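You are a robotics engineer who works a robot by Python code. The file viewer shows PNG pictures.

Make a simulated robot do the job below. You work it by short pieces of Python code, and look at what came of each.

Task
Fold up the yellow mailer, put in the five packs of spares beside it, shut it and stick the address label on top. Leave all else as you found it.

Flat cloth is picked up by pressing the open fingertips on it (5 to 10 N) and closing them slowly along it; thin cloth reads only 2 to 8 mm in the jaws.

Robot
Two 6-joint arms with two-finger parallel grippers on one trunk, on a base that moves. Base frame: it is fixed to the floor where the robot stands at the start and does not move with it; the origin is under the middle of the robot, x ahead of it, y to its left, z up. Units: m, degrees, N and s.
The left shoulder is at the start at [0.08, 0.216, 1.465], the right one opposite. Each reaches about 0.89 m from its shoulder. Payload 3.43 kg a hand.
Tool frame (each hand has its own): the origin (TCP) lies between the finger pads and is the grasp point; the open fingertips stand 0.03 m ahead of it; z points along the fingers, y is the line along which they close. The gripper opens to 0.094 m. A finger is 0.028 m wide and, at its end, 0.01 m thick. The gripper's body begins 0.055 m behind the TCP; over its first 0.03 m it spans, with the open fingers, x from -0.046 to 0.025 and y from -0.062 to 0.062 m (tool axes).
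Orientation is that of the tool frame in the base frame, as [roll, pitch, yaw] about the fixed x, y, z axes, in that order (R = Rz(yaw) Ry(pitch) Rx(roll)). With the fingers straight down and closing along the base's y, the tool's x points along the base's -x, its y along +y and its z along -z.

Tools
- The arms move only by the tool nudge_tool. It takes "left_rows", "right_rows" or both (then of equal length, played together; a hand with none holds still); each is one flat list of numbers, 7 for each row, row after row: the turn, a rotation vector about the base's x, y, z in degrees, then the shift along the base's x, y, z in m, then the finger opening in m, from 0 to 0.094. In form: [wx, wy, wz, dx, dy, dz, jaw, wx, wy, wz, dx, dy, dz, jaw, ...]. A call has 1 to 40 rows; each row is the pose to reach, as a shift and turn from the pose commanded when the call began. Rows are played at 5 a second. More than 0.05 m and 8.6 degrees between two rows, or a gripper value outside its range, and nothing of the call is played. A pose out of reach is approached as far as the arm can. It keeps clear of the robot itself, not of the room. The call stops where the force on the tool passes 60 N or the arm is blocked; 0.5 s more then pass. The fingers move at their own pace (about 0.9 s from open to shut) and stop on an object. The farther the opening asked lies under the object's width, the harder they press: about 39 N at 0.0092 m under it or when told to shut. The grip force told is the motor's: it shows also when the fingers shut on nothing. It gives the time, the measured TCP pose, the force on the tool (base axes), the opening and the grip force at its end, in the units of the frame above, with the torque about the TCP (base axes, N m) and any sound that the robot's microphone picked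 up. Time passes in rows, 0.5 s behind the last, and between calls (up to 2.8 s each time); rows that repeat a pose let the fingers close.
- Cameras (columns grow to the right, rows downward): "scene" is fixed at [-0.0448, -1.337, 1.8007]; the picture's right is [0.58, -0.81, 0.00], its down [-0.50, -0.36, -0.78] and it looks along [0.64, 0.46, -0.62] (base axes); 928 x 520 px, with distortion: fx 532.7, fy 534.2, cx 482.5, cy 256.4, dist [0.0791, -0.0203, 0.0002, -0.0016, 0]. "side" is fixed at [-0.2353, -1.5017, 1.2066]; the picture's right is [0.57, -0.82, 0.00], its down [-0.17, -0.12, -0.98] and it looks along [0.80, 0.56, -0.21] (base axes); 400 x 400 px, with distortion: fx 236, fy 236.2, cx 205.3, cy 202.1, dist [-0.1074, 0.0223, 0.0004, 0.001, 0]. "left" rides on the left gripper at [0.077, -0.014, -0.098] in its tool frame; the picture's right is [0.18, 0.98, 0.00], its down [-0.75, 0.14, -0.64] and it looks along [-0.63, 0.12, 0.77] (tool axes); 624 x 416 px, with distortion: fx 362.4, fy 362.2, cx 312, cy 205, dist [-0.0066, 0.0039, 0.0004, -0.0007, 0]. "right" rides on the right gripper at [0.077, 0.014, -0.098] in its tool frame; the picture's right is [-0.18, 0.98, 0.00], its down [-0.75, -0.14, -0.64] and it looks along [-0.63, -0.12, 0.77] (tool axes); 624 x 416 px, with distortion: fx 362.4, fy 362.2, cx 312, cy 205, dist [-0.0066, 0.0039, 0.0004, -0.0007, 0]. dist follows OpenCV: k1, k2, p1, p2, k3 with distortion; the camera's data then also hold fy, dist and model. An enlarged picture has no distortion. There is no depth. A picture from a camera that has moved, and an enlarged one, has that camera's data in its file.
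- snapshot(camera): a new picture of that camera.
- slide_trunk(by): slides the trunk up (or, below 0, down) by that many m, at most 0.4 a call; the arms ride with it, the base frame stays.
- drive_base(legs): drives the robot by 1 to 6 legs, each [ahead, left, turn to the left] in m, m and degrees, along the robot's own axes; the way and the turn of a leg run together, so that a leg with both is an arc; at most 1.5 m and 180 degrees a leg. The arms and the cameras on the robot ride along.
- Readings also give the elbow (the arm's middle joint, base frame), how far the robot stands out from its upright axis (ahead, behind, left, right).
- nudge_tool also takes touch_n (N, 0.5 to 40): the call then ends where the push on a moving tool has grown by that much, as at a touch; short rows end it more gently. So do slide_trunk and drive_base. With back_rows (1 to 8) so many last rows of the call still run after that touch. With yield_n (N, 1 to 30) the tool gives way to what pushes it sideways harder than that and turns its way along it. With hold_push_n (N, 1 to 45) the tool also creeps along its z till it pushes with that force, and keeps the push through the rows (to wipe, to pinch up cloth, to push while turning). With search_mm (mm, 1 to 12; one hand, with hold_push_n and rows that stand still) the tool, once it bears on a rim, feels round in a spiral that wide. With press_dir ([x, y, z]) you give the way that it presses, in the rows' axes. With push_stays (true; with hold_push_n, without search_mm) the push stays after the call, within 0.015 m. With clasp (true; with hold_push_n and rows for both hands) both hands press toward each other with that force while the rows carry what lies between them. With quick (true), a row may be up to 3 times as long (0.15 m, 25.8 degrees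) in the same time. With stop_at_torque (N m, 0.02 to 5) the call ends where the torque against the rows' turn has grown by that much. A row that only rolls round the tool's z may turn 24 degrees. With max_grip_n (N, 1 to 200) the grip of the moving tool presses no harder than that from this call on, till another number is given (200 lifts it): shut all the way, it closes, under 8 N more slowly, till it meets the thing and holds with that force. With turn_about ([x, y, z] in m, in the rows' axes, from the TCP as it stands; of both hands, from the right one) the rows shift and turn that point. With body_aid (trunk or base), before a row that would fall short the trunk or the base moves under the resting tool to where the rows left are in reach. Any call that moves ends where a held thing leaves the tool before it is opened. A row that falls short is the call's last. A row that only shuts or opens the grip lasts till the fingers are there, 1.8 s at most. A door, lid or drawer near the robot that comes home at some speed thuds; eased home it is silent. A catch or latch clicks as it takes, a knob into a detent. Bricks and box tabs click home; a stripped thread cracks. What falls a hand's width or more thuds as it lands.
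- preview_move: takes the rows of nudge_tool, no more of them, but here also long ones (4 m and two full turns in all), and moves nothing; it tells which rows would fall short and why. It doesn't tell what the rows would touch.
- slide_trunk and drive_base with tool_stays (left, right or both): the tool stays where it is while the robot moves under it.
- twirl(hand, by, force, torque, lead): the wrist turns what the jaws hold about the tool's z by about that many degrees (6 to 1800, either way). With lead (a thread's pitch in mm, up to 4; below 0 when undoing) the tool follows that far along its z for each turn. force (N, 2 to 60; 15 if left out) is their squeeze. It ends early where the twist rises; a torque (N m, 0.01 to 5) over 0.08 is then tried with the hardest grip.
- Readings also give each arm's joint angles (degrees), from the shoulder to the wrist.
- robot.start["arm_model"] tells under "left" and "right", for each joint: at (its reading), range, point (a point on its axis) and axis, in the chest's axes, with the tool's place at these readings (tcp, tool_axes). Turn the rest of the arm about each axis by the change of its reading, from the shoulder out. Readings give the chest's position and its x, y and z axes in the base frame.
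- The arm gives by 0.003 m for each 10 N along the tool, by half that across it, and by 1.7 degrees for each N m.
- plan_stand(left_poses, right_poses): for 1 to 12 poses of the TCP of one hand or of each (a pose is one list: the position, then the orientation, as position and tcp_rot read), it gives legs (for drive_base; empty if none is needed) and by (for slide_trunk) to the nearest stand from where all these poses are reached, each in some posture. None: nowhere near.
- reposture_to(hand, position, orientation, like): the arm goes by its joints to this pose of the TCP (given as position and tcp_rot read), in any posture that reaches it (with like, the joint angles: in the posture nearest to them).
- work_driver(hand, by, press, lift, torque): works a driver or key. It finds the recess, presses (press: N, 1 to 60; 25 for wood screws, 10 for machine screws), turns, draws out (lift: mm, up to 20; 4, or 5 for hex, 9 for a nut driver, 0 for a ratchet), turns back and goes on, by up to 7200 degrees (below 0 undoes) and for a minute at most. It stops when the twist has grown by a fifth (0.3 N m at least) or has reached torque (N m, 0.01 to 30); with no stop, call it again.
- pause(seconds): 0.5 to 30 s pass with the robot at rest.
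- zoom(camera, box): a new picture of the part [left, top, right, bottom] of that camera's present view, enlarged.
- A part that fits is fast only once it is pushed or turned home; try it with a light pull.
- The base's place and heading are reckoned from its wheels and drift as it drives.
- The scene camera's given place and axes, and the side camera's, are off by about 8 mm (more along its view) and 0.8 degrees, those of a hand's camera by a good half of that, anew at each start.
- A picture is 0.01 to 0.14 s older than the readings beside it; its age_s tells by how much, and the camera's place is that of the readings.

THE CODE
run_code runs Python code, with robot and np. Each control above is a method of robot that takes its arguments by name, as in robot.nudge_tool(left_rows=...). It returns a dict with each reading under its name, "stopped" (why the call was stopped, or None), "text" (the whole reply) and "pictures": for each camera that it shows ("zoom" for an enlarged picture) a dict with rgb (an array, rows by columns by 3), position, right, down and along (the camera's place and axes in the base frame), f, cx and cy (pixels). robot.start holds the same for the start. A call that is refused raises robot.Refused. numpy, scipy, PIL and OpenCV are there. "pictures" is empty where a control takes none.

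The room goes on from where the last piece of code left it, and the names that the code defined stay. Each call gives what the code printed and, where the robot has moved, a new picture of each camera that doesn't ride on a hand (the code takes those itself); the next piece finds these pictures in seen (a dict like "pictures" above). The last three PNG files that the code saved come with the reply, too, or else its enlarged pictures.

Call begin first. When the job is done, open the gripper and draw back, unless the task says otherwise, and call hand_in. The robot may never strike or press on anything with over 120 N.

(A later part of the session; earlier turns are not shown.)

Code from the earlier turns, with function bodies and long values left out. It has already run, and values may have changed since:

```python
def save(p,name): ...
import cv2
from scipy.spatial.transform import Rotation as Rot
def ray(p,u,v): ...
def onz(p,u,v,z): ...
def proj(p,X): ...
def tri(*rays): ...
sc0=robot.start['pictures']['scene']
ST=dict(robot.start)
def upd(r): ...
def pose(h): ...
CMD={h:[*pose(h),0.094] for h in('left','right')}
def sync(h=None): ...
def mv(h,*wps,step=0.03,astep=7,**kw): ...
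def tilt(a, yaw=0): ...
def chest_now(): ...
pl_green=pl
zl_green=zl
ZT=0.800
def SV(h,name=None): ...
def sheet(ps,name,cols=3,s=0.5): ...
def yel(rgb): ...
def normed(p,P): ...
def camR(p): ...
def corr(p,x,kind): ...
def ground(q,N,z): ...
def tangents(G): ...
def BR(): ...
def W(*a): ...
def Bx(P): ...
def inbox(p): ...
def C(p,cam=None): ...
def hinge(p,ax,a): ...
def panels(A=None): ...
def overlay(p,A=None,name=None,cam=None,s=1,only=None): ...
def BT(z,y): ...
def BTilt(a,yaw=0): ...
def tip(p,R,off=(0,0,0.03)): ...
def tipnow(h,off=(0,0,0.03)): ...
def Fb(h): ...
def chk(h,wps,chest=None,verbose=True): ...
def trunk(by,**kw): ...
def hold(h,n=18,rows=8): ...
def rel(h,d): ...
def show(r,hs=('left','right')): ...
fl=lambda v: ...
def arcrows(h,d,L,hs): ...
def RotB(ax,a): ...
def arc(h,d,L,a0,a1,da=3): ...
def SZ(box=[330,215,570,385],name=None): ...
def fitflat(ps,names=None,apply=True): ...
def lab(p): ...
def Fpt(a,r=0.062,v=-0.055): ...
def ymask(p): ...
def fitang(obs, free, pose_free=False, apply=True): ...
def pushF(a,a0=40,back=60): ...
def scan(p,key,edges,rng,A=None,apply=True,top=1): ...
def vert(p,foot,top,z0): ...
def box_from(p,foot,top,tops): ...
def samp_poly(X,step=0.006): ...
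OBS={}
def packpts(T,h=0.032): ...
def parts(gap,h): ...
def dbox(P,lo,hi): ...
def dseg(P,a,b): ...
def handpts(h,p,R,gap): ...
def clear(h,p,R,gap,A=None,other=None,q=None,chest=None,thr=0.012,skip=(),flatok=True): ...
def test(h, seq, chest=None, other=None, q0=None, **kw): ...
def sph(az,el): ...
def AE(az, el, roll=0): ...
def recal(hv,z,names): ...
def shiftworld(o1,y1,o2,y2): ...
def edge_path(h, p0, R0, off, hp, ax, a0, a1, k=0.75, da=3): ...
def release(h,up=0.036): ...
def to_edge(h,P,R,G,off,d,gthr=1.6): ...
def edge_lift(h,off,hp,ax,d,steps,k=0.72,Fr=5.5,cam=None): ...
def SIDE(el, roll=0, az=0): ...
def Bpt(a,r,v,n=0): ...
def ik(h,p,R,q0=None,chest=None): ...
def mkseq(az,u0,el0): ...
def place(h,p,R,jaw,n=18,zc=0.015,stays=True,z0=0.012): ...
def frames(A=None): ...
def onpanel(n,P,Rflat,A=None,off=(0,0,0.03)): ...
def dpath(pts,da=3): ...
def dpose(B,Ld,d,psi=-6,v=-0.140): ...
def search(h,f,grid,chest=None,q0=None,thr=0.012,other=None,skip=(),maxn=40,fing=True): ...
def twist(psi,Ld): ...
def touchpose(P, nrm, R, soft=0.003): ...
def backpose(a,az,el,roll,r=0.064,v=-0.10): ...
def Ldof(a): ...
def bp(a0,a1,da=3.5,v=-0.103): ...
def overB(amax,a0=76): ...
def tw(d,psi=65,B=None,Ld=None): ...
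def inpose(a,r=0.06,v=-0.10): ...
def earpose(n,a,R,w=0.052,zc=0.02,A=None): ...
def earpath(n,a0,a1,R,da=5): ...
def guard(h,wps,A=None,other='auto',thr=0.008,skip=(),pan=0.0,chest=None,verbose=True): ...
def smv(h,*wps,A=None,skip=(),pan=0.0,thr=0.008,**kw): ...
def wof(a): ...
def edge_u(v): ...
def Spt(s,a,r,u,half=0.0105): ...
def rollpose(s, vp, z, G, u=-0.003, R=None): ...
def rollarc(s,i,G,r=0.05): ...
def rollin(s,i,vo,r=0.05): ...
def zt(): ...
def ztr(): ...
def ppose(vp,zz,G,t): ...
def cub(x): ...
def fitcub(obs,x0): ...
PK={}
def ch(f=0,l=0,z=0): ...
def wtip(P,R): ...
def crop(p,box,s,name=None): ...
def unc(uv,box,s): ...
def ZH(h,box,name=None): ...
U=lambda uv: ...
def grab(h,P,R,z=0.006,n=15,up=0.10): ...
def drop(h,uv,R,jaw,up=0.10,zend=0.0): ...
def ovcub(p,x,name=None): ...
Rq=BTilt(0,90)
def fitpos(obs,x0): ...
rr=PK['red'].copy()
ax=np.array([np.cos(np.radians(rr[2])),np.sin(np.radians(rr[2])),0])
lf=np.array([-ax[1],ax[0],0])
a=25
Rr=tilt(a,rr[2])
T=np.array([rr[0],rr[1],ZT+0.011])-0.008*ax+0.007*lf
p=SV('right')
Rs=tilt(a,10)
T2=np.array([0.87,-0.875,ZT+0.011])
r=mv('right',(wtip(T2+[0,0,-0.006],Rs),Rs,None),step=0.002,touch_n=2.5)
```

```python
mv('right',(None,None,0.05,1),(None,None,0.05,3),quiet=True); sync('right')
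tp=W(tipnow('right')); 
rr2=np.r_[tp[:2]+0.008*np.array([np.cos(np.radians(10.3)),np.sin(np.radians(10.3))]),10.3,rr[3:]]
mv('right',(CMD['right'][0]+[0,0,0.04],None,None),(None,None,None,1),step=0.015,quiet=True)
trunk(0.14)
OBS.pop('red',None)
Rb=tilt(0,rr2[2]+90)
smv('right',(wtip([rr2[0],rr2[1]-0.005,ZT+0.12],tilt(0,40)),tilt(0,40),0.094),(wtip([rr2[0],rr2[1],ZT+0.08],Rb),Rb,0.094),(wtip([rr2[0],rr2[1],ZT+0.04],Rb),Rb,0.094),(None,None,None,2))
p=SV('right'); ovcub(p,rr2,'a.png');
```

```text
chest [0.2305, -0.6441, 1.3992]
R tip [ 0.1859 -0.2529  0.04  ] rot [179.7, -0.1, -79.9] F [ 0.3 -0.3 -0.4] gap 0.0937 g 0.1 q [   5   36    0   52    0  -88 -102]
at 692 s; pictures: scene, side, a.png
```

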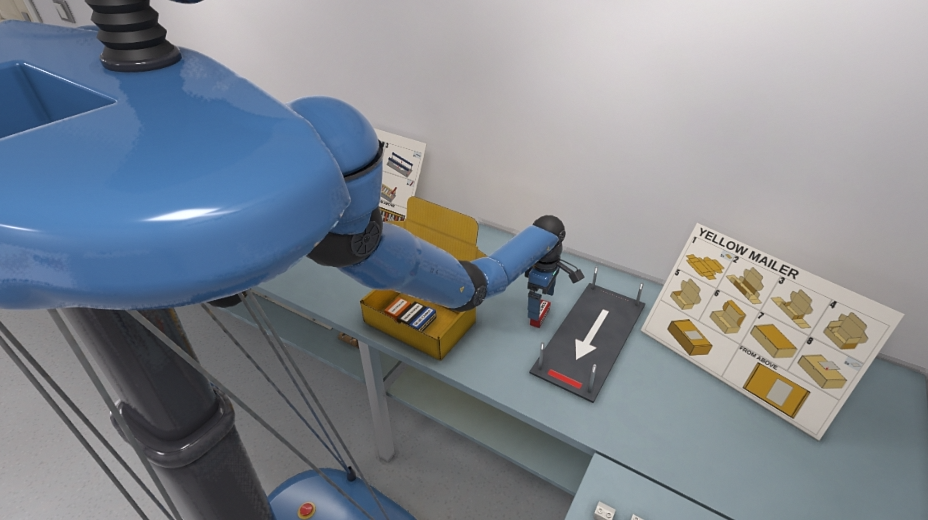

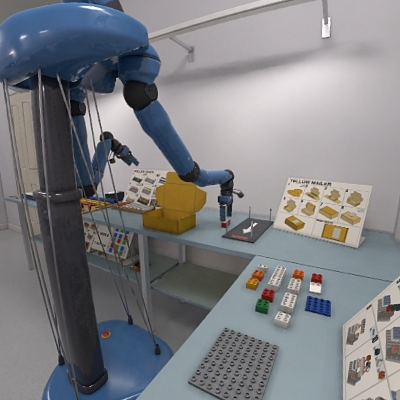

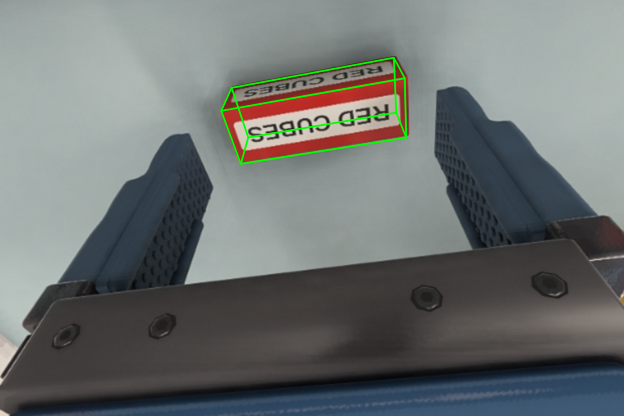

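```python
grab('right',rr2,Rb,z=0.007,up=0.09)
assert 0.074<ST['right_finger_gap']<0.08
trunk(0.05)
smv('right',(tip([0.15,-0.255,0.115],Rq),Rq,None),(tip([-0.012,-0.25,0.11],Rq),Rq,None),(tip([-0.010,-0.048,0.11],Rq),Rq,None),(tip([-0.006,-0.048,0.05],Rq),Rq,None),(None,None,None,2))
drop('right',[-0.004,-0.0475],Rq,0.086,zend=0.002)
p=SV('right','a.png')
```

```text
R tip [ 0.1826 -0.2522  0.0071] rot [179.7, -0.1, -80.0] F [-0.5 -0.2  0. ] gap 0.0937 g 0.1 q [   5   37    0   44    0  -81 -102]
R tip [ 0.1834 -0.2524  0.0072] rot [179.7, -0.1, -80.0] F [0.4 0.8 0.8] gap 0.0774 g 13.0 q [   5   37    0   43    0  -80 -102]
R tip [ 0.1834 -0.25    0.0952] rot [179.6, -0.2, -79.8] F [ 0.8 -0.5 -0.8] gap 0.0774 g 13.4 q [   5   34    0   64    0  -99 -102]
chest [0.2302, -0.6455, 1.4494]
R tip [-0.0081 -0.0481  0.0501] rot [179.9, 0.3, -85.9] F [-0.5  0.3 -0.9] gap 0.0774 g 13.2 q [-23   5   0  90   0 -96 -68]
R tip [-0.005  -0.0481  0.0091] rot [179.8, 0.3, -85.9] F [-0.1 -1.   1.6] gap 0.0774 g 13.3 q [-23   6   0  82   0 -88 -68]
  > stopped in row 8 (right hand): touch
R tip [-0.0052 -0.0478  0.0102] rot [179.8, 0.3, -85.9] F [-0.5  0.2  0.1] gap 0.0861 g 0.1 q [-23   6   0  82   0 -88 -68]
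R tip [-0.0085 -0.0475  0.0989] rot [179.8, 0.3, -85.9] F [ 0.3 -0.3 -0.6] gap 0.0861 g 0.1 q [ -23    6    0   99    0 -104  -68]
at 710 s; pictures: scene, side, a.png
```

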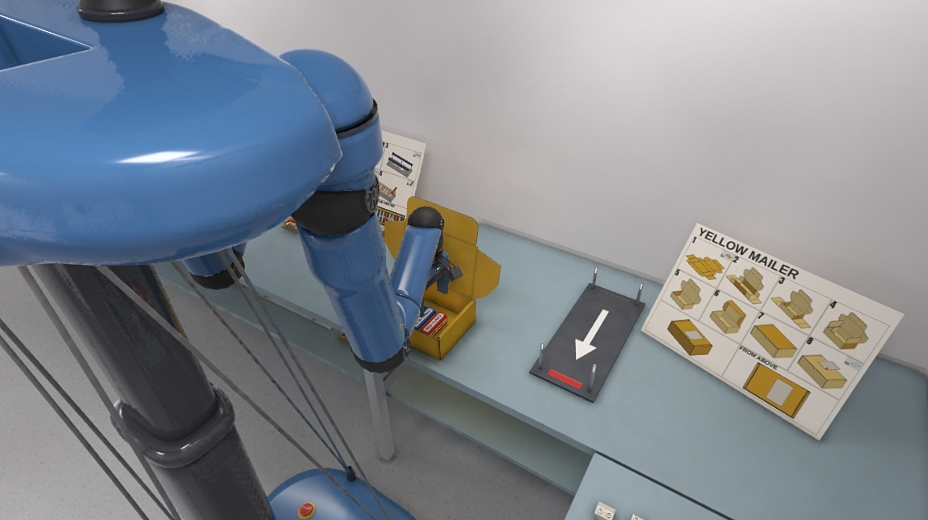

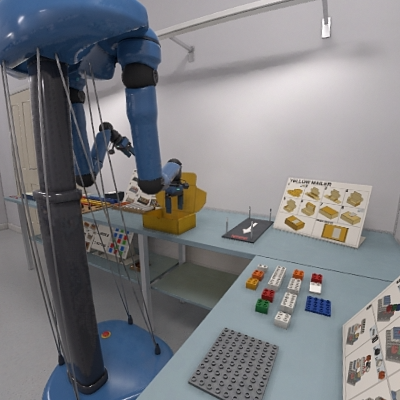

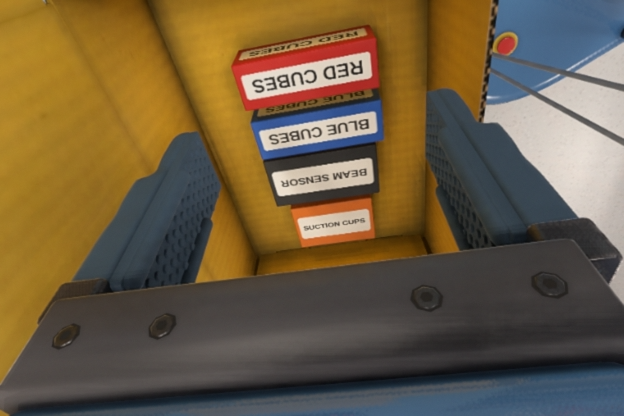

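```python
smv('right',(tip([-0.016,-0.05,0.115],Rq),Rq,0.06),(tip([-0.03,-0.22,0.14],BTilt(10,45)),BTilt(10,45),0.06),(tip([-0.02,-0.26,0.25],BTilt(40)),BTilt(40),0.06),(None,None,None,1))
save(pl_green,'a.png'); save(zl_green,'b.png'); save(sc0,'c.png')
print(pl_green['position'],pl_green['along'])
```

```text
R tip [-0.0205 -0.258   0.2486] rot [179.7, 40.3, -175.9] F [0.2 0.2 0.1] gap 0.0603 g 0.1 q [ 17 -19   0 141  12 -82 -15]
[0.556  0.2649 1.2099] [ 0.8723  0.1169 -0.4749]
at 714 s; pictures: scene, side, a.png, b.png, c.png
```

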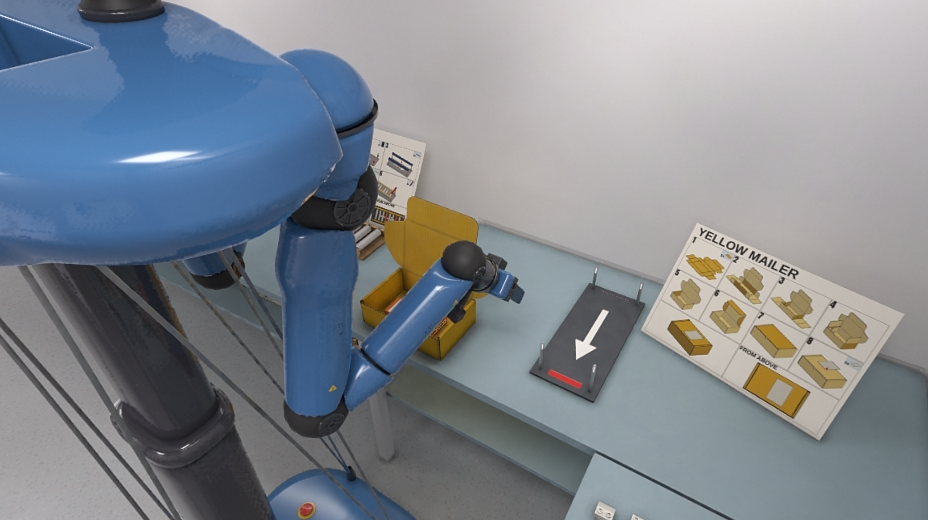

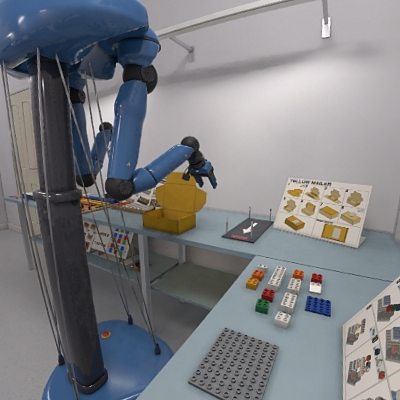

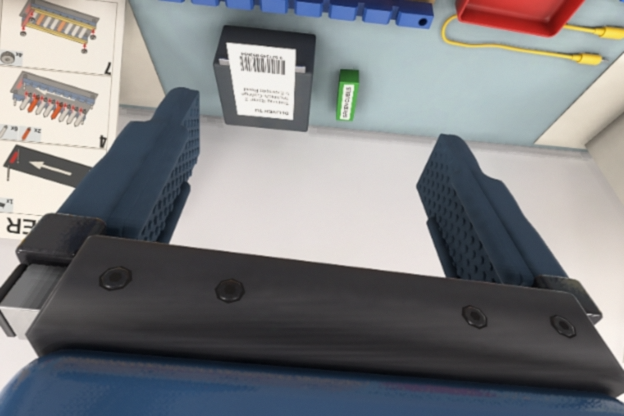

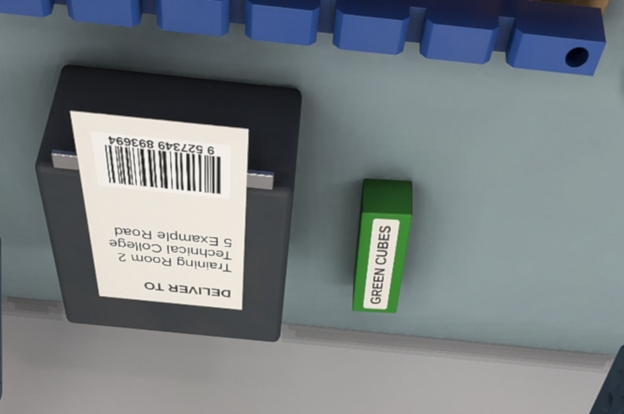

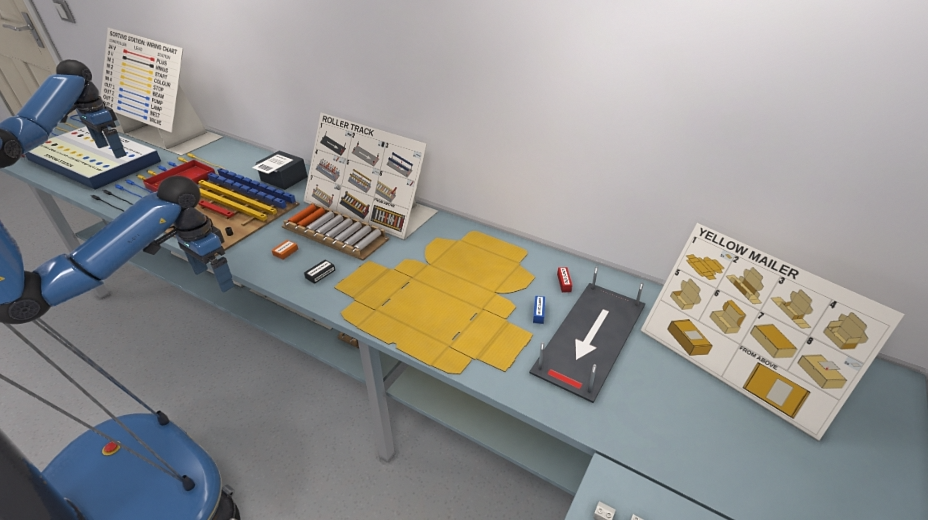

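```python
ODO0=list(ST['robot x, y, heading'])
r=upd(robot.drive_base(legs=[[-0.18,0,0],[0,0.78,0]])); sync(); show(r); print(r['robot x, y, heading'],r['chest position'],r['stands out'])
print(pose('left')[0],pose('right')[0])
R=tilt(10,3.5)
mv('left',(wtip([0.60,0.34,1.05],R),R,0.094),(None,None,None,2))
g1=SV('left','a.png')
```

```text
L tip [-0.1168  1.1131  0.38  ] rot [-180.0, 50.0, -179.1] F [-0.3 -0.2 -0.1] gap 0.0608 g 0.0 q [ 22   3   0 143  20 -98 -14]
R tip [-0.1889  0.5342  0.249 ] rot [179.6, 40.2, -174.9] F [-0.5 -0.3 -0.1] gap 0.0603 g 0.0 q [ 17 -19   0 141  12 -82 -16]
[0.0042, 0.127, 4.5] [-0.0002, 0.1251, 1.45] [0.516, 0.349, 0.36, 0.355]
[0.4558 0.4685 1.1993] [ 0.4294 -0.1157  1.0719]
L tip [-0.0044  0.9767  0.2496] rot [179.8, 10.0, -176.4] F [-0.6  0.1  0.3] gap 0.0936 g 0.0 q [  -6   29    0   92   -1 -111    4]
at 722 s; pictures: scene, side, a.png
```

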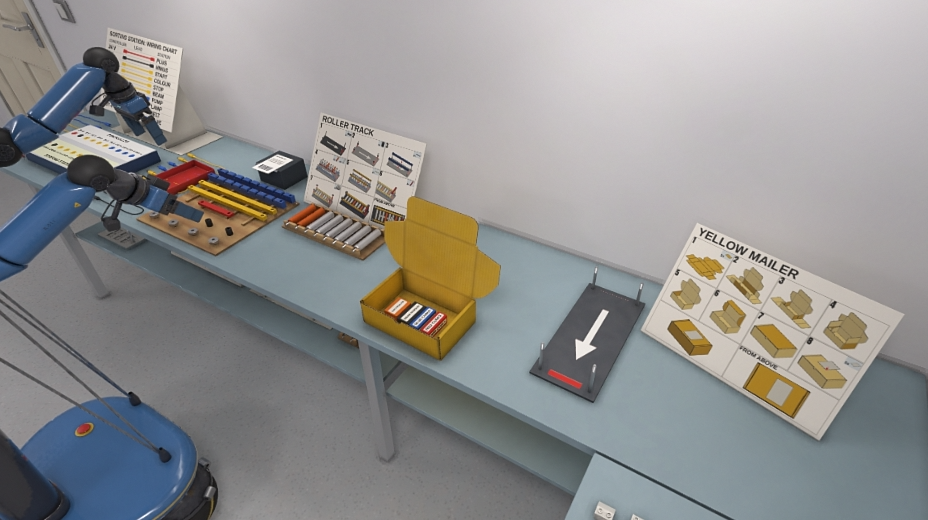

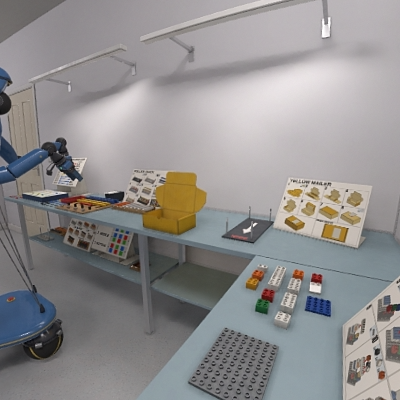

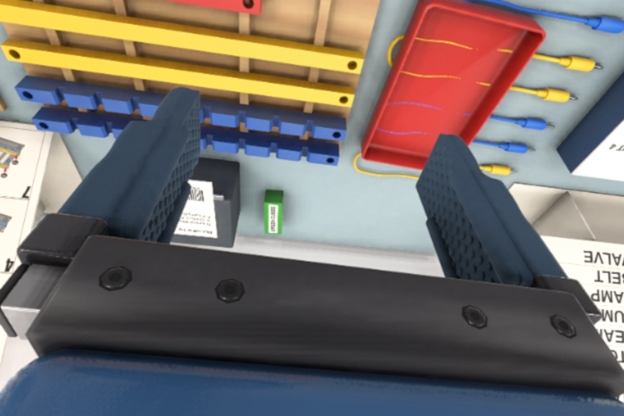

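```python
zbox=SZ([340,185,520,370],'zbox.png')
zkit0=SZ([100,120,330,270])
r=upd(robot.drive_base(legs=[[0.14,0,0]])); sync(); print(r['stopped'],r['robot x, y, heading'],r['chest position'])
R=tilt(0,3.5)
mv('left',(wtip([0.76,0.36,0.98],R),R,0.094),(None,None,None,2))
g2=SV('left','a.png')
mv('left',(wtip([0.74,0.24,0.98],R),R,0.094),(None,None,None,2))
g3=SV('left','b.png')
```

```text
None [0.1461, 0.1383, 4.4] [0.144, 0.1397, 1.4488]
L tip [0.1543 0.9828 0.1812] rot [179.8, -0.2, -176.5] F [-0.  -0.4  0. ] gap 0.0936 g 0.0 q [  -5   35    0   70    0 -105    4]
L tip [0.1271 0.8668 0.183 ] rot [179.8, -0.1, -176.5] F [-0.9 -0.2  0.1] gap 0.0936 g 0.0 q [ -17   34    0   72    0 -106   16]
at 727 s; pictures: scene, side, zbox.png, a.png, b.png
```

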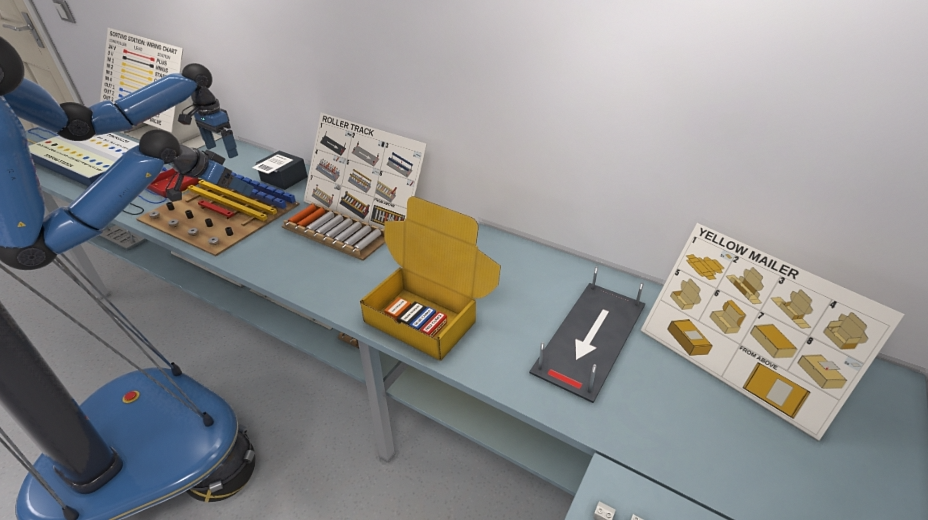

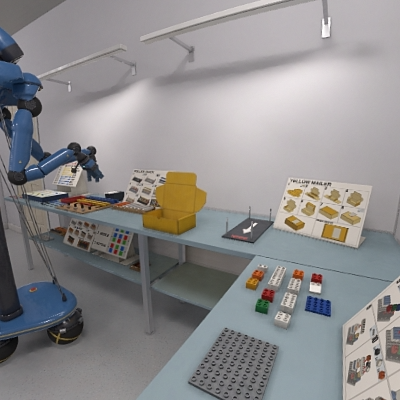

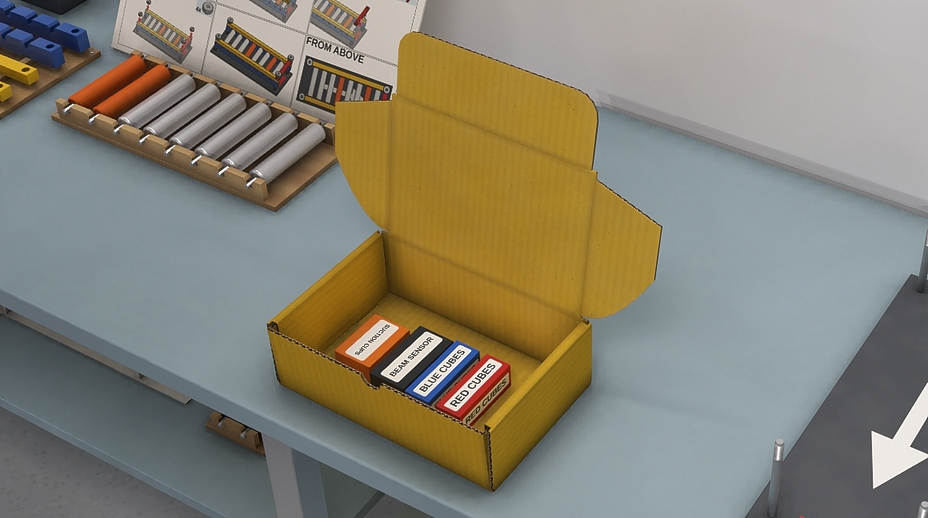

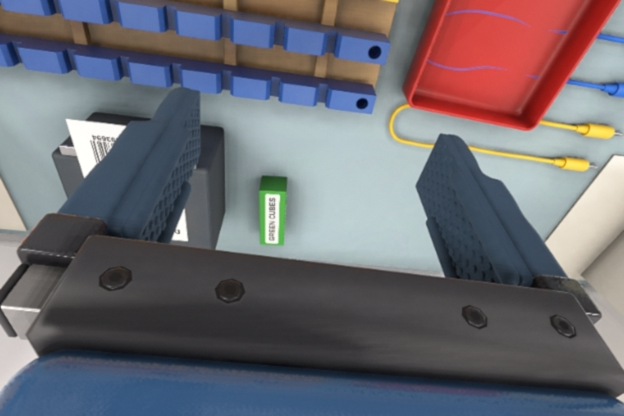

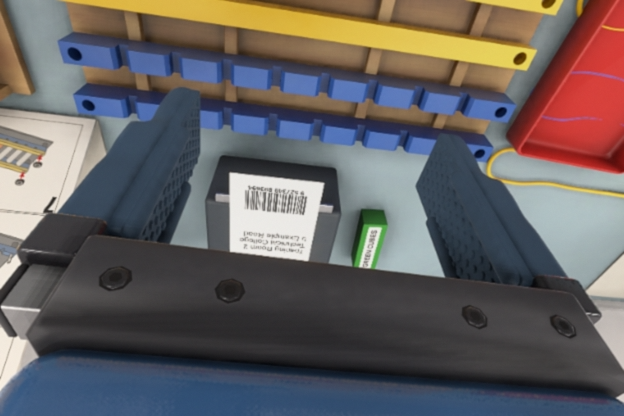

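```python
R=tilt(10,3.5)
mv('left',(wtip([0.77,0.235,0.97],R),R,0.094),(None,None,None,2),quiet=True)
g4=SV('left'); g4z=ZH('left',[190,75,430,235],'a.png')
R=tilt(10,-12)
mv('left',(wtip([0.77,0.32,0.97],R),R,0.094),(None,None,None,2),quiet=True)
g5=SV('left'); g5z=ZH('left',[170,65,425,235],'b.png')
save(g5,'c.png')
```

```text
at 729 s; pictures: scene, side, a.png, b.png, c.png
```

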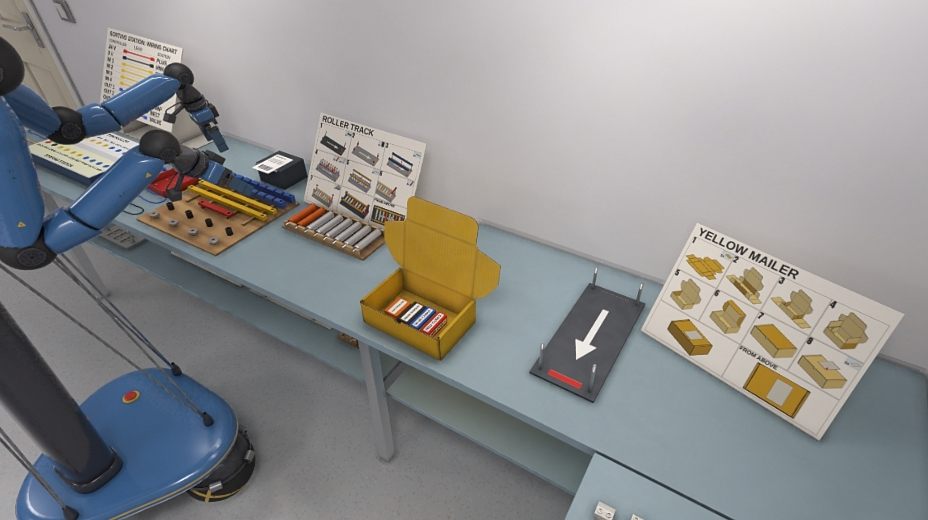

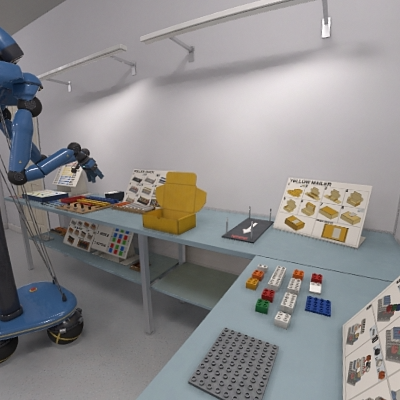

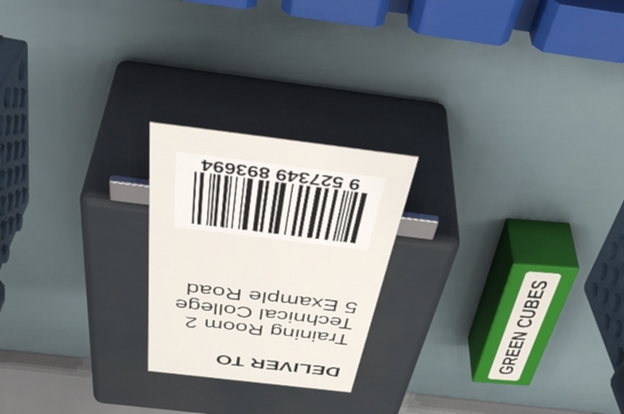

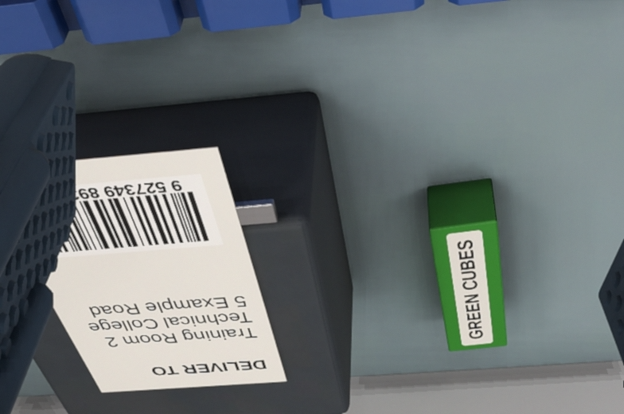

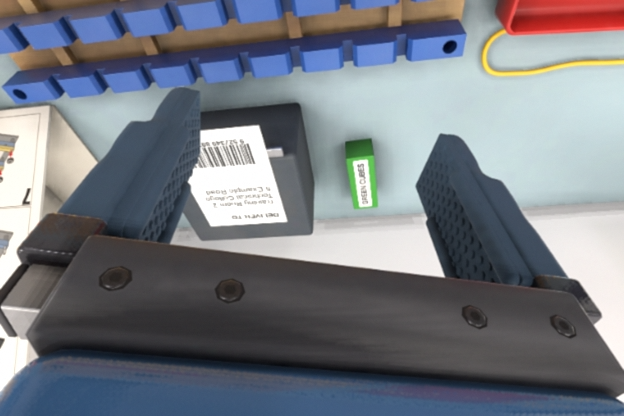

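```python
def T2v(*obs):
    X,e=tri(*[ray(C(p),*uv) for p,uv in obs]); print(X.round(4),np.round(np.array(e)*1000,1)); return X
print('label'); LB={}
LB['nl']=T2v((g4z,(419,156)),(g5z,(218,147)))
LB['fl']=T2v((g4z,(351,393)),(g5z,(287,381)))
LB['fr']=T2v((g4z,(148,371)),(g5z,(102,392)))
LB['nr']=T2v((g4z,(149.5,122)),(g2,(66,119)),(g3,(229.5,172.5)))
print('bar'); bl=T2v((g4z,(438,220)),(g5z,(275,205)))
print('disp top near-left'); d1=T2v((g4z,(458,240)),(g5z,(308,224)))
print('disp bottom near', onz(C(g4z),122,62,ZT),onz(C(g4z),445,103,ZT),onz(C(g5z),316,92,ZT))
print('disp top far'); T2v((g4z,(94,400)),(g5,(200,240)))
print('rail hole'); T2v((g2,(362,103)),(g3,(479,154)),(g5,(450,46)))
T2v((g2,(375,52)),(g3,(501,112)))
T2v((g3,(88,105)),(g5,(19,94)))
print('tray corner');T2v((g2,(405,97)),(g3,(508,140)),(g5,(498,17)))
PK['green']=fitcub([(g4z,(-1,-1,1),(512,261)),(g4z,(-1,1,1),(579,268)),(g4z,(1,1,1),(531,385)),(g4z,(1,-1,1),(475,381)),(g4z,(-1,-1,0),(506,219)),(g4z,(-1,1,0),(569,223)),
 (g5z,(-1,-1,1),(429,228)),(g5z,(-1,1,1),(497,220)),(g5z,(1,1,1),(507,346)),(g5z,(1,-1,1),(449,351)),(g5z,(-1,-1,0),(427,187)),(g5z,(-1,1,0),(492,179))],[.93,.35,5,.077,.027,.025])
print('wall',onz(C(g5z),360,376,ZT),onz(C(g5z),615,361,ZT))
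```

```text
label
[0.8349 0.2757 0.8757] [0.9 0.9]
[0.9484 0.2884 0.8764] [0.5 0.5]
[0.9577 0.2125 0.8756] [0.5 0.5]
[0.8431 0.1994 0.8753] [0.2 0.3 0.4]
bar
[0.8593 0.2905 0.8731] [1.1 1.1]
disp top near-left
[0.8681 0.3005 0.8714] [1.8 1.8]
disp bottom near [0.8798 0.1835 0.8   ] [0.8653 0.3002 0.8   ] [0.8681 0.3    0.8   ]
disp top far
[0.9843 0.1943 0.874 ] [0.4 0.4]
rail hole
[0.7943 0.4083 0.8414] [0.6 0.3 0.9]
[0.7542 0.4037 0.8418] [0.4 0.4]
[0.8318 0.0797 0.8394] [0.9 0.9]
tray corner
[0.7915 0.4523 0.8048] [2.1 1.5 0.8]
[ 0.9493  0.3647 10.2522  0.0779  0.0267  0.0256] res [-0.1  3.7 -0.7  1.5 -1.5  1.4 -2.9  1.6 -0.8  1.2 -0.1  1.9  0.6 -1.4 -0.  -2.1  1.4 -3.   1.5 -1.8  0.3 -2.  -0.4 -2.9]
wall [1.0438 0.3157 0.8   ] [1.0296 0.4474 0.8   ]
at 729 s; pictures: none, as the robot has not moved
```

```python
def boxpts(c,yaw,L,Wd,z0,z1,st=0.006):
    xs=np.linspace(-L/2,L/2,int(L/st)+2); ys=np.linspace(-Wd/2,Wd/2,int(Wd/st)+2); zs=np.linspace(z0,z1,int((z1-z0)/st)+2)
    P=np.array(np.meshgrid(xs,ys,zs)).reshape(3,-1).T
    P=P[(abs(abs(P[:,0])-L/2)<1e-9)|(abs(abs(P[:,1])-Wd/2)<1e-9)|(abs(P[:,2]-z1)<1e-9)]
    return Rot.from_euler('z',yaw,degrees=True).apply(P)+[c[0],c[1],0]
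OBS['disp']=boxpts((0.925,0.248),6.5,0.118,0.122,0.8,0.874)
OBS['label']=boxpts((0.896,0.244),6.5,0.116,0.077,0.875,0.876)
OBS['rails']=boxpts((0.733,0.235),6.5,0.185,0.365,0.8,0.843,0.01)
OBS['rtray']=boxpts((0.66,0.51),0,0.28,0.15,0.8,0.835,0.01)
OBS['wall']=boxpts((1.045,0.35),6.2,0.004,0.6,0.8,1.2,0.02)
im=g2['rgb'].copy()
ims=[]
for g in(g2,g3):
    im=g['rgb'].copy()
    for k in('disp','rails','rtray'):
        P=OBS[k]; P=P[P[:,2]>P[:,2].max()-1e-6]
        for uv in proj(C(g),P):
            if abs(uv).max()<2000: cv2.circle(im,tuple(uv.round().astype(int)),0,(0,255,0),-1)
    ims.append(im)
sheet(ims,'a.png',2,1)
gg=PK['green']; c0,A0=chest_now()
ax=np.array([np.cos(np.radians(gg[2])),np.sin(np.radians(gg[2])),0]); lf=np.array([-ax[1],ax[0],0])
for z in(-0.2,-0.24):
  for a in(15,20,25):
    Rr=tilt(a,gg[2]); T=np.array([gg[0],gg[1],ZT+0.013])-0.008*ax+0.007*lf
    print(z,a); test('left',[(wtip(T+[0,0,0.05]-0.02*ax,Rr),Rr,0.06),(wtip(T,Rr),Rr,0.06)],ch(0,0,z),thr=0.03)
```

```text
-0.2 15
[0.316 0.979 0.063] q [ -5  61  33  -3 -79  11]  ['disp/fing 12']
[0.336 0.981 0.013] q [ -4  66  12  -3 -61  11] FAIL 0.016 ['disp/fing 8', 'disp/car 12', 'label/body 21']
-0.2 20
[0.316 0.979 0.063] q [ -5  54  45  -4 -80  11]  ['disp/fing 10']
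[0.336 0.981 0.013] q [ -5  66  12  -4 -58  12] FAIL 0.004 ['disp/fing 7', 'disp/car 9', 'label/body 19']
-0.2 25
[0.316 0.979 0.063] q [ -5  49  54  -5 -78  11]  ['disp/fing 9']
[0.336 0.981 0.013] q [ -5  56  32  -5 -63  12]  ['disp/fing 7', 'disp/car 5', 'label/body 17', 'rails/cam 29']
-0.24 15
[0.316 0.979 0.063] q [ -5  61  40  -3 -86  10]  ['disp/fing 12']
[0.336 0.981 0.013] q [ -4  70  12  -3 -66  11] FAIL 0.008 ['disp/fing 8', 'disp/car 12', 'label/body 21']
-0.24 20
[0.316 0.979 0.063] q [ -5  55  50  -4 -86  10]  ['disp/fing 10']
[0.336 0.981 0.013] q [ -5  62  28  -4 -70  11]  ['disp/fing 7', 'disp/car 9', 'label/body 19']
-0.24 25
[0.316 0.979 0.063] q [ -5  51  58  -5 -84  11]  ['disp/fing 9']
[0.336 0.981 0.013] q [ -5  54  42  -5 -72  11]  ['disp/fing 7', 'disp/car 5', 'label/body 17', 'rails/cam 29']
at 729 s; pictures: a.png
```

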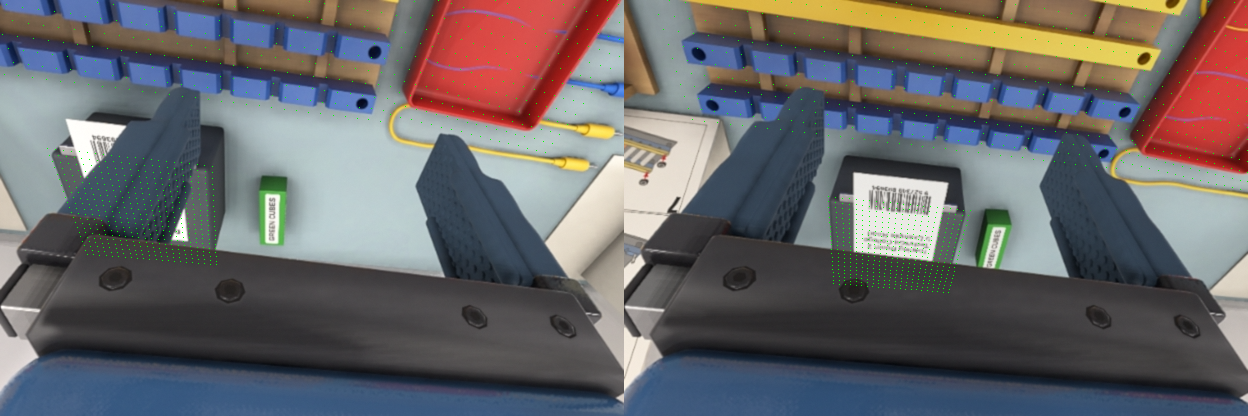

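```python
a=20; Rr=tilt(a,7)
smv('right',(wtip([0.70,-0.12,1.28],tilt(60,4)),tilt(60,4),0.06),(None,None,None,1))
smv('left',(wtip([0.86,0.37,1.16],tilt(35,7)),tilt(35,7),0.046),(None,None,None,1))
trunk(-0.24); show(ST)
T=np.array([gg[0],gg[1],ZT+0.013])-0.012*ax+0.003*lf
smv('left',(wtip(T+[0,0,0.08]-0.02*ax,Rr),Rr,0.046),(wtip(T+[0,0,0.04]-0.01*ax,Rr),Rr,0.046),(None,None,None,2))
p=SV('left'); ovcub(p,gg,'a.png');
test('left',[(wtip(T,Rr),Rr,0.046)],thr=0.04)
```

```text
IK 7 [-0.003  0.52   0.409] [ 18.   0.   0. 147.  14. -96. -10.] 0.0013
Traceback (most recent call last):
  File "code140", line 3, in <module>
    smv('right',(wtip([0.70,-0.12,1.28],tilt(60,4)),tilt(60,4),0.06),(None,None,None,1))
    ~~~^^^^^^^^^^^^^^^^^^^^^^^^^^^^^^^^^^^^^^^^^^^^^^^^^^^^^^^^^^^^^^^^^^^^^^^^^^^^^^^^^
  File "code78", line 20, in smv
    if not guard(h,wps,A,skip=skip,pan=pan,thr=thr): raise RuntimeError('guard')
                                                     ^^^^^^^^^^^^^^^^^^^^^^^^^^^
RuntimeError: guard
at 729 s; pictures: none, as the robot has not moved
```

```python
smv('right',(wtip([0.72,-0.12,1.12],tilt(50,4)),tilt(50,4),0.06),(wtip([0.75,-0.12,1.28],tilt(60,4)),tilt(60,4),0.06),(None,None,None,1))
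smv('left',(wtip([0.86,0.37,1.16],tilt(35,7)),tilt(35,7),0.046),(None,None,None,1))
trunk(-0.24); show(ST)
T=np.array([gg[0],gg[1],ZT+0.013])-0.012*ax+0.003*lf
smv('left',(wtip(T+[0,0,0.08]-0.02*ax,Rr),Rr,0.046),(wtip(T+[0,0,0.04]-0.01*ax,Rr),Rr,0.046),(None,None,None,2))
p=SV('left'); ovcub(p,gg,'a.png');
test('left',[(wtip(T,Rr),Rr,0.046)],thr=0.04)
```

```text
R tip [0.1073 0.5107 0.4822] rot [179.8, 59.9, -175.9] F [-0.7 -0.2  0.6] gap 0.0603 g 0.1 q [ 16  19   0 138  14 -98  -6]
L tip [0.2547 0.9857 0.36  ] rot [180.0, 34.8, -173.1] F [ 0.   0.1 -0.4] gap 0.0577 g 0.0 q [ -6  37   0  91  -5 -94   6]
chest [0.1426, 0.1408, 1.2108]
L tip [0.2544 0.9861 0.1209] rot [180.0, 34.8, -173.1] F [ 0.2 -0.  -0.9] gap 0.0459 g 0.0 q [ -6  37   0  91  -5 -94   6]
R tip [0.1075 0.5097 0.2412] rot [179.8, 59.9, -175.9] F [ 0.  -0.9 -0.4] gap 0.0603 g 0.1 q [ 16  19   0 138  14 -98  -6]
L tip [0.3217 0.9766 0.0551] rot [180.0, 20.3, -172.8] F [0.1 0.1 0.3] gap 0.0459 g 0.1 q [ -5  56   0  46  -3 -83   8]
[0.333 0.977 0.013] q [ -5  60  31  -3 -72   8]  ['disp/fing 12', 'disp/car 9', 'label/body 17']
at 739 s; pictures: scene, side, a.png
```

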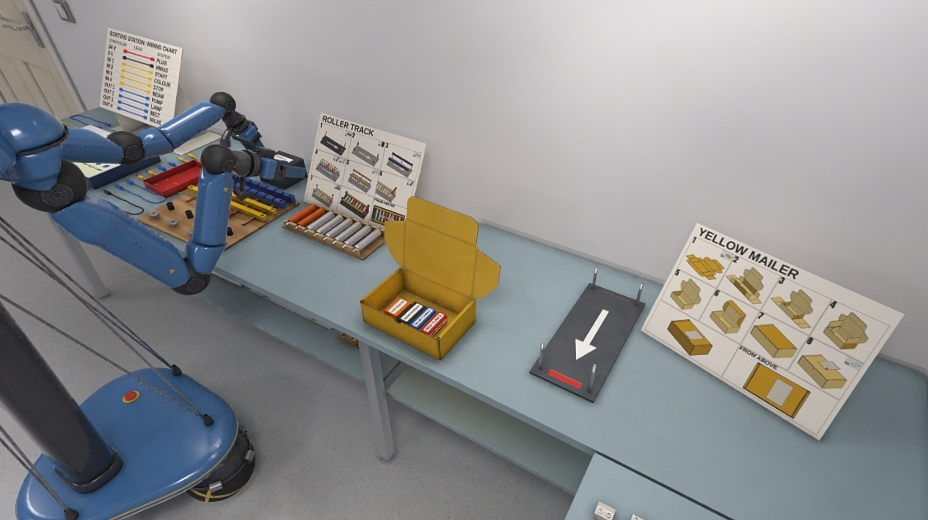

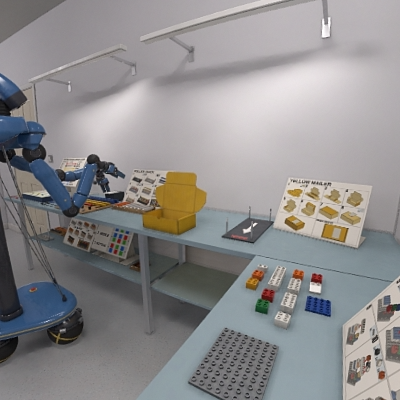

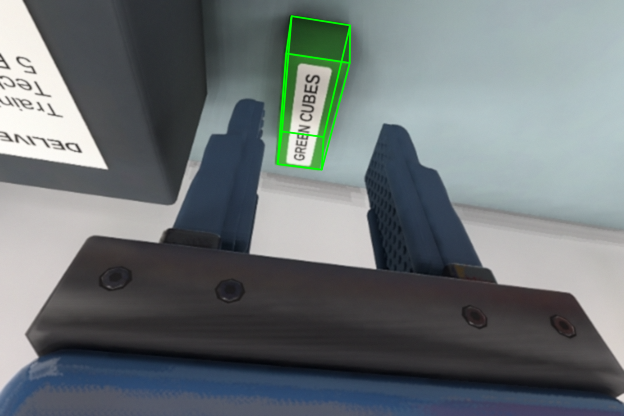

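```python
r=mv('left',(wtip(T+[0,0,0.001],Rr),Rr,0.046),(None,None,None,1),step=0.008,touch_n=3.5)
assert not r['stopped']
mv('left',(None,None,0.0,1),(None,None,0.0,6),max_grip_n=18)
assert 0.022<ST['left_finger_gap']<0.03
mv('left',(wtip(T+[0,0.002,0.02],Rr),Rr,None,2),(wtip(T+[-0.03,0.01,0.12],Rr),Rr,None),(None,None,None,1),step=0.02)
SV('left','a.png');
```

```text
L tip [0.3322 0.9766 0.0143] rot [180.0, 20.3, -172.9] F [-0.2  0.8 -0.1] gap 0.0459 g 0.1 q [ -5  59   0  33  -3 -73   8]
L tip [0.3323 0.9764 0.014 ] rot [-180.0, 20.1, -172.9] F [-0.4 -0.4  0. ] gap 0.0263 g 19.4 q [ -5  60   0  33  -3 -72   8]
L tip [0.3053 0.9877 0.1327] rot [-180.0, 20.0, -172.9] F [ 0.8 -0.5 -1.1] gap 0.0263 g 19.1 q [ -4  56   0  61  -2 -97   6]
at 746 s; pictures: scene, side, a.png
```

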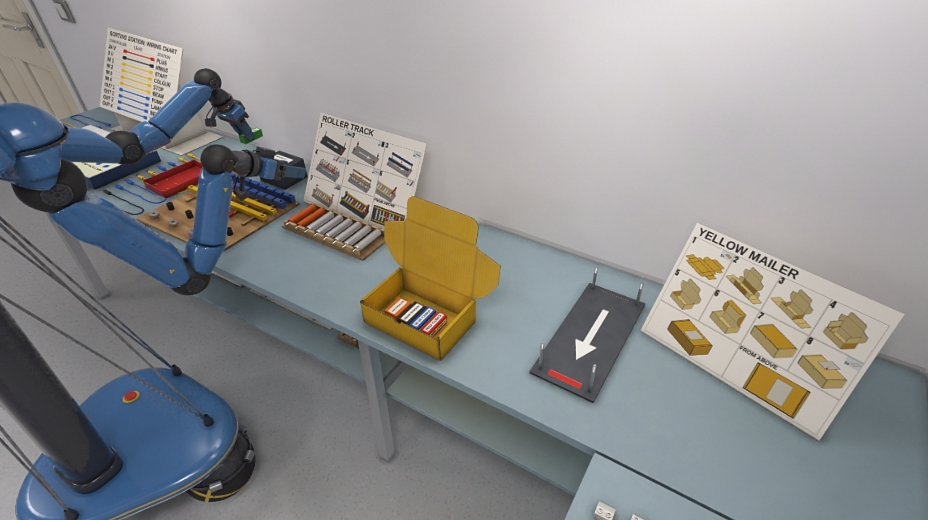

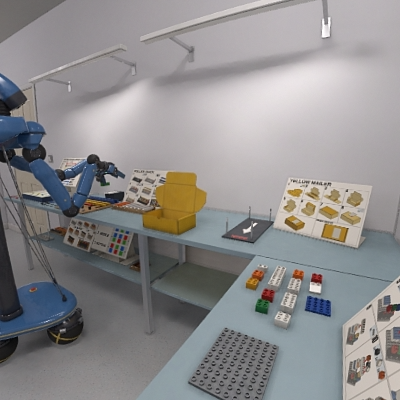

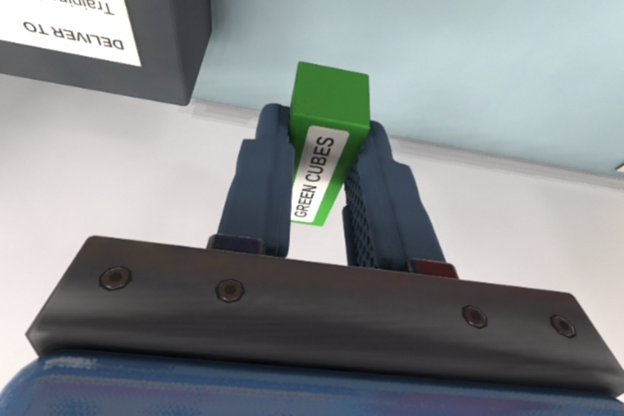

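```python
trunk(0.24)
mv('left',(wtip([0.68,0.39,1.15],tilt(35,5)),tilt(35,5),None),(None,None,None,1))
mv('right',(wtip([0.70,-0.10,1.18],tilt(50,4)),tilt(50,4),0.094),(None,None,None,1))
OBSL={k:OBS.pop(k) for k in('disp','label','rails','rtray','wall')}
ODOL=list(ST['robot x, y, heading'])
def goto(x,y,hd,back=0.12):
    x0,y0,h0=ST['robot x, y, heading']; c,s=np.cos(np.radians(h0)),np.sin(np.radians(h0))
    d=np.array([x-x0,y-y0]); f=d@[c,s]; l=d@[-s,c]
    return f,l
print(goto(0.13,-0.65,4))
f,l=goto(0.13,-0.65,4)
r=upd(robot.drive_base(legs=[[-0.14,0,0],[0,l,0]])); sync(); print(r['stopped'],r['robot x, y, heading'])
f,l=goto(0.13,-0.65,4); dh=4.0-ST['robot x, y, heading'][2]
r=upd(robot.drive_base(legs=[[f,l,dh if abs(dh)>1 else 0]])); sync(); print(r['stopped'],r['robot x, y, heading']); show(r)
```

```text
chest [0.1441, 0.141, 1.4475]
L tip [0.0775 1.022  0.3521] rot [179.9, 35.2, -174.9] F [ 0.   0.1 -0.1] gap 0.0263 g 19.0 q [  -1   14    0  131   -1 -110    1]
R tip [0.0627 0.5312 0.382 ] rot [-179.5, 50.3, -175.6] F [-0.4  0.   0.5] gap 0.0936 g 0.1 q [ 13   6   0 140  10 -96  -8]
(np.float64(-0.07633074863277917), np.float64(-0.7847568520332648))
None [0.0488, -0.6435, 3.1]
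None [0.1335, -0.6523, 3.3]
L tip [0.0112 0.2215 0.3506] rot [179.9, 35.1, -176.3] F [0.4 0.1 0. ] gap 0.0263 g 19.0 q [  -1   14    0  131   -1 -110    1]
R tip [-0.0135 -0.2708  0.3806] rot [-179.5, 50.3, -176.9] F [ 0.3 -0.2  0. ] gap 0.0936 g 0.0 q [ 13   6   0 140  10 -96  -8]
at 761 s; pictures: scene, side
```

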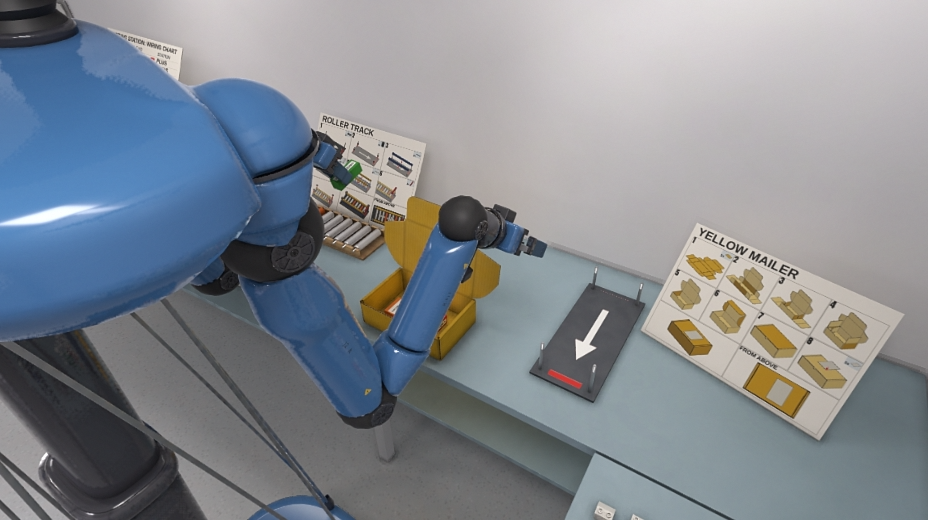

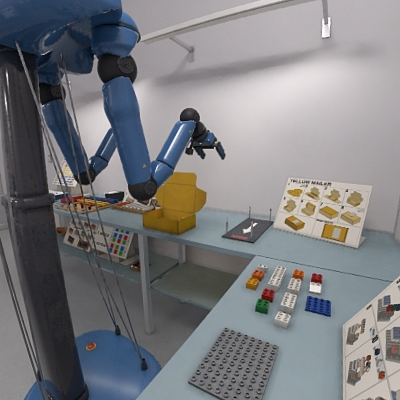

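```python
zh=SZ([430,180,570,280],'zh.png'); zh['tool_r']=pose('right')
smv('right',(tip([-0.12,-0.15,0.22],BTilt(20)),BTilt(20),0.094),(tip([-0.11,0.0,0.17],BTilt(8)),BTilt(8),0.094),(None,None,None,2))
v1=SV('right'); overlay(v1,name='a.png',s=2);
print({k:v.round(3).tolist() for k,v in panels().items() if k in('F','B','sL','sR','iL','iR')})
```

```text
R tip [-0.1119  0.0021  0.1727] rot [-179.9, 8.2, -176.0] F [-0.8 -0.1 -0.3] gap 0.0936 g 0.1 q [ -32    7    0  110   -5 -110   30]
{'F': [[-0.076, -0.118, 0.002], [-0.082, -0.118, 0.077], [-0.082, 0.118, 0.077], [-0.076, 0.118, 0.002]], 'B': [[0.076, -0.118, 0.002], [0.077, -0.118, 0.077], [0.077, 0.118, 0.077], [0.076, 0.118, 0.002]], 'sL': [[-0.078, 0.121, 0.002], [-0.078, 0.121, 0.078], [0.078, 0.121, 0.078], [0.078, 0.121, 0.002]], 'iL': [[-0.074, 0.115, 0.077], [-0.071, 0.115, 0.004], [0.071, 0.115, 0.004], [0.074, 0.115, 0.077]], 'sR': [[-0.078, -0.121, 0.002], [-0.078, -0.121, 0.078], [0.078, -0.121, 0.078], [0.078, -0.121, 0.002]], 'iR': [[-0.074, -0.115, 0.077], [-0.071, -0.115, 0.004], [0.071, -0.115, 0.004], [0.074, -0.115, 0.077]]}
at 765 s; pictures: scene, side, zh.png, a.png
```

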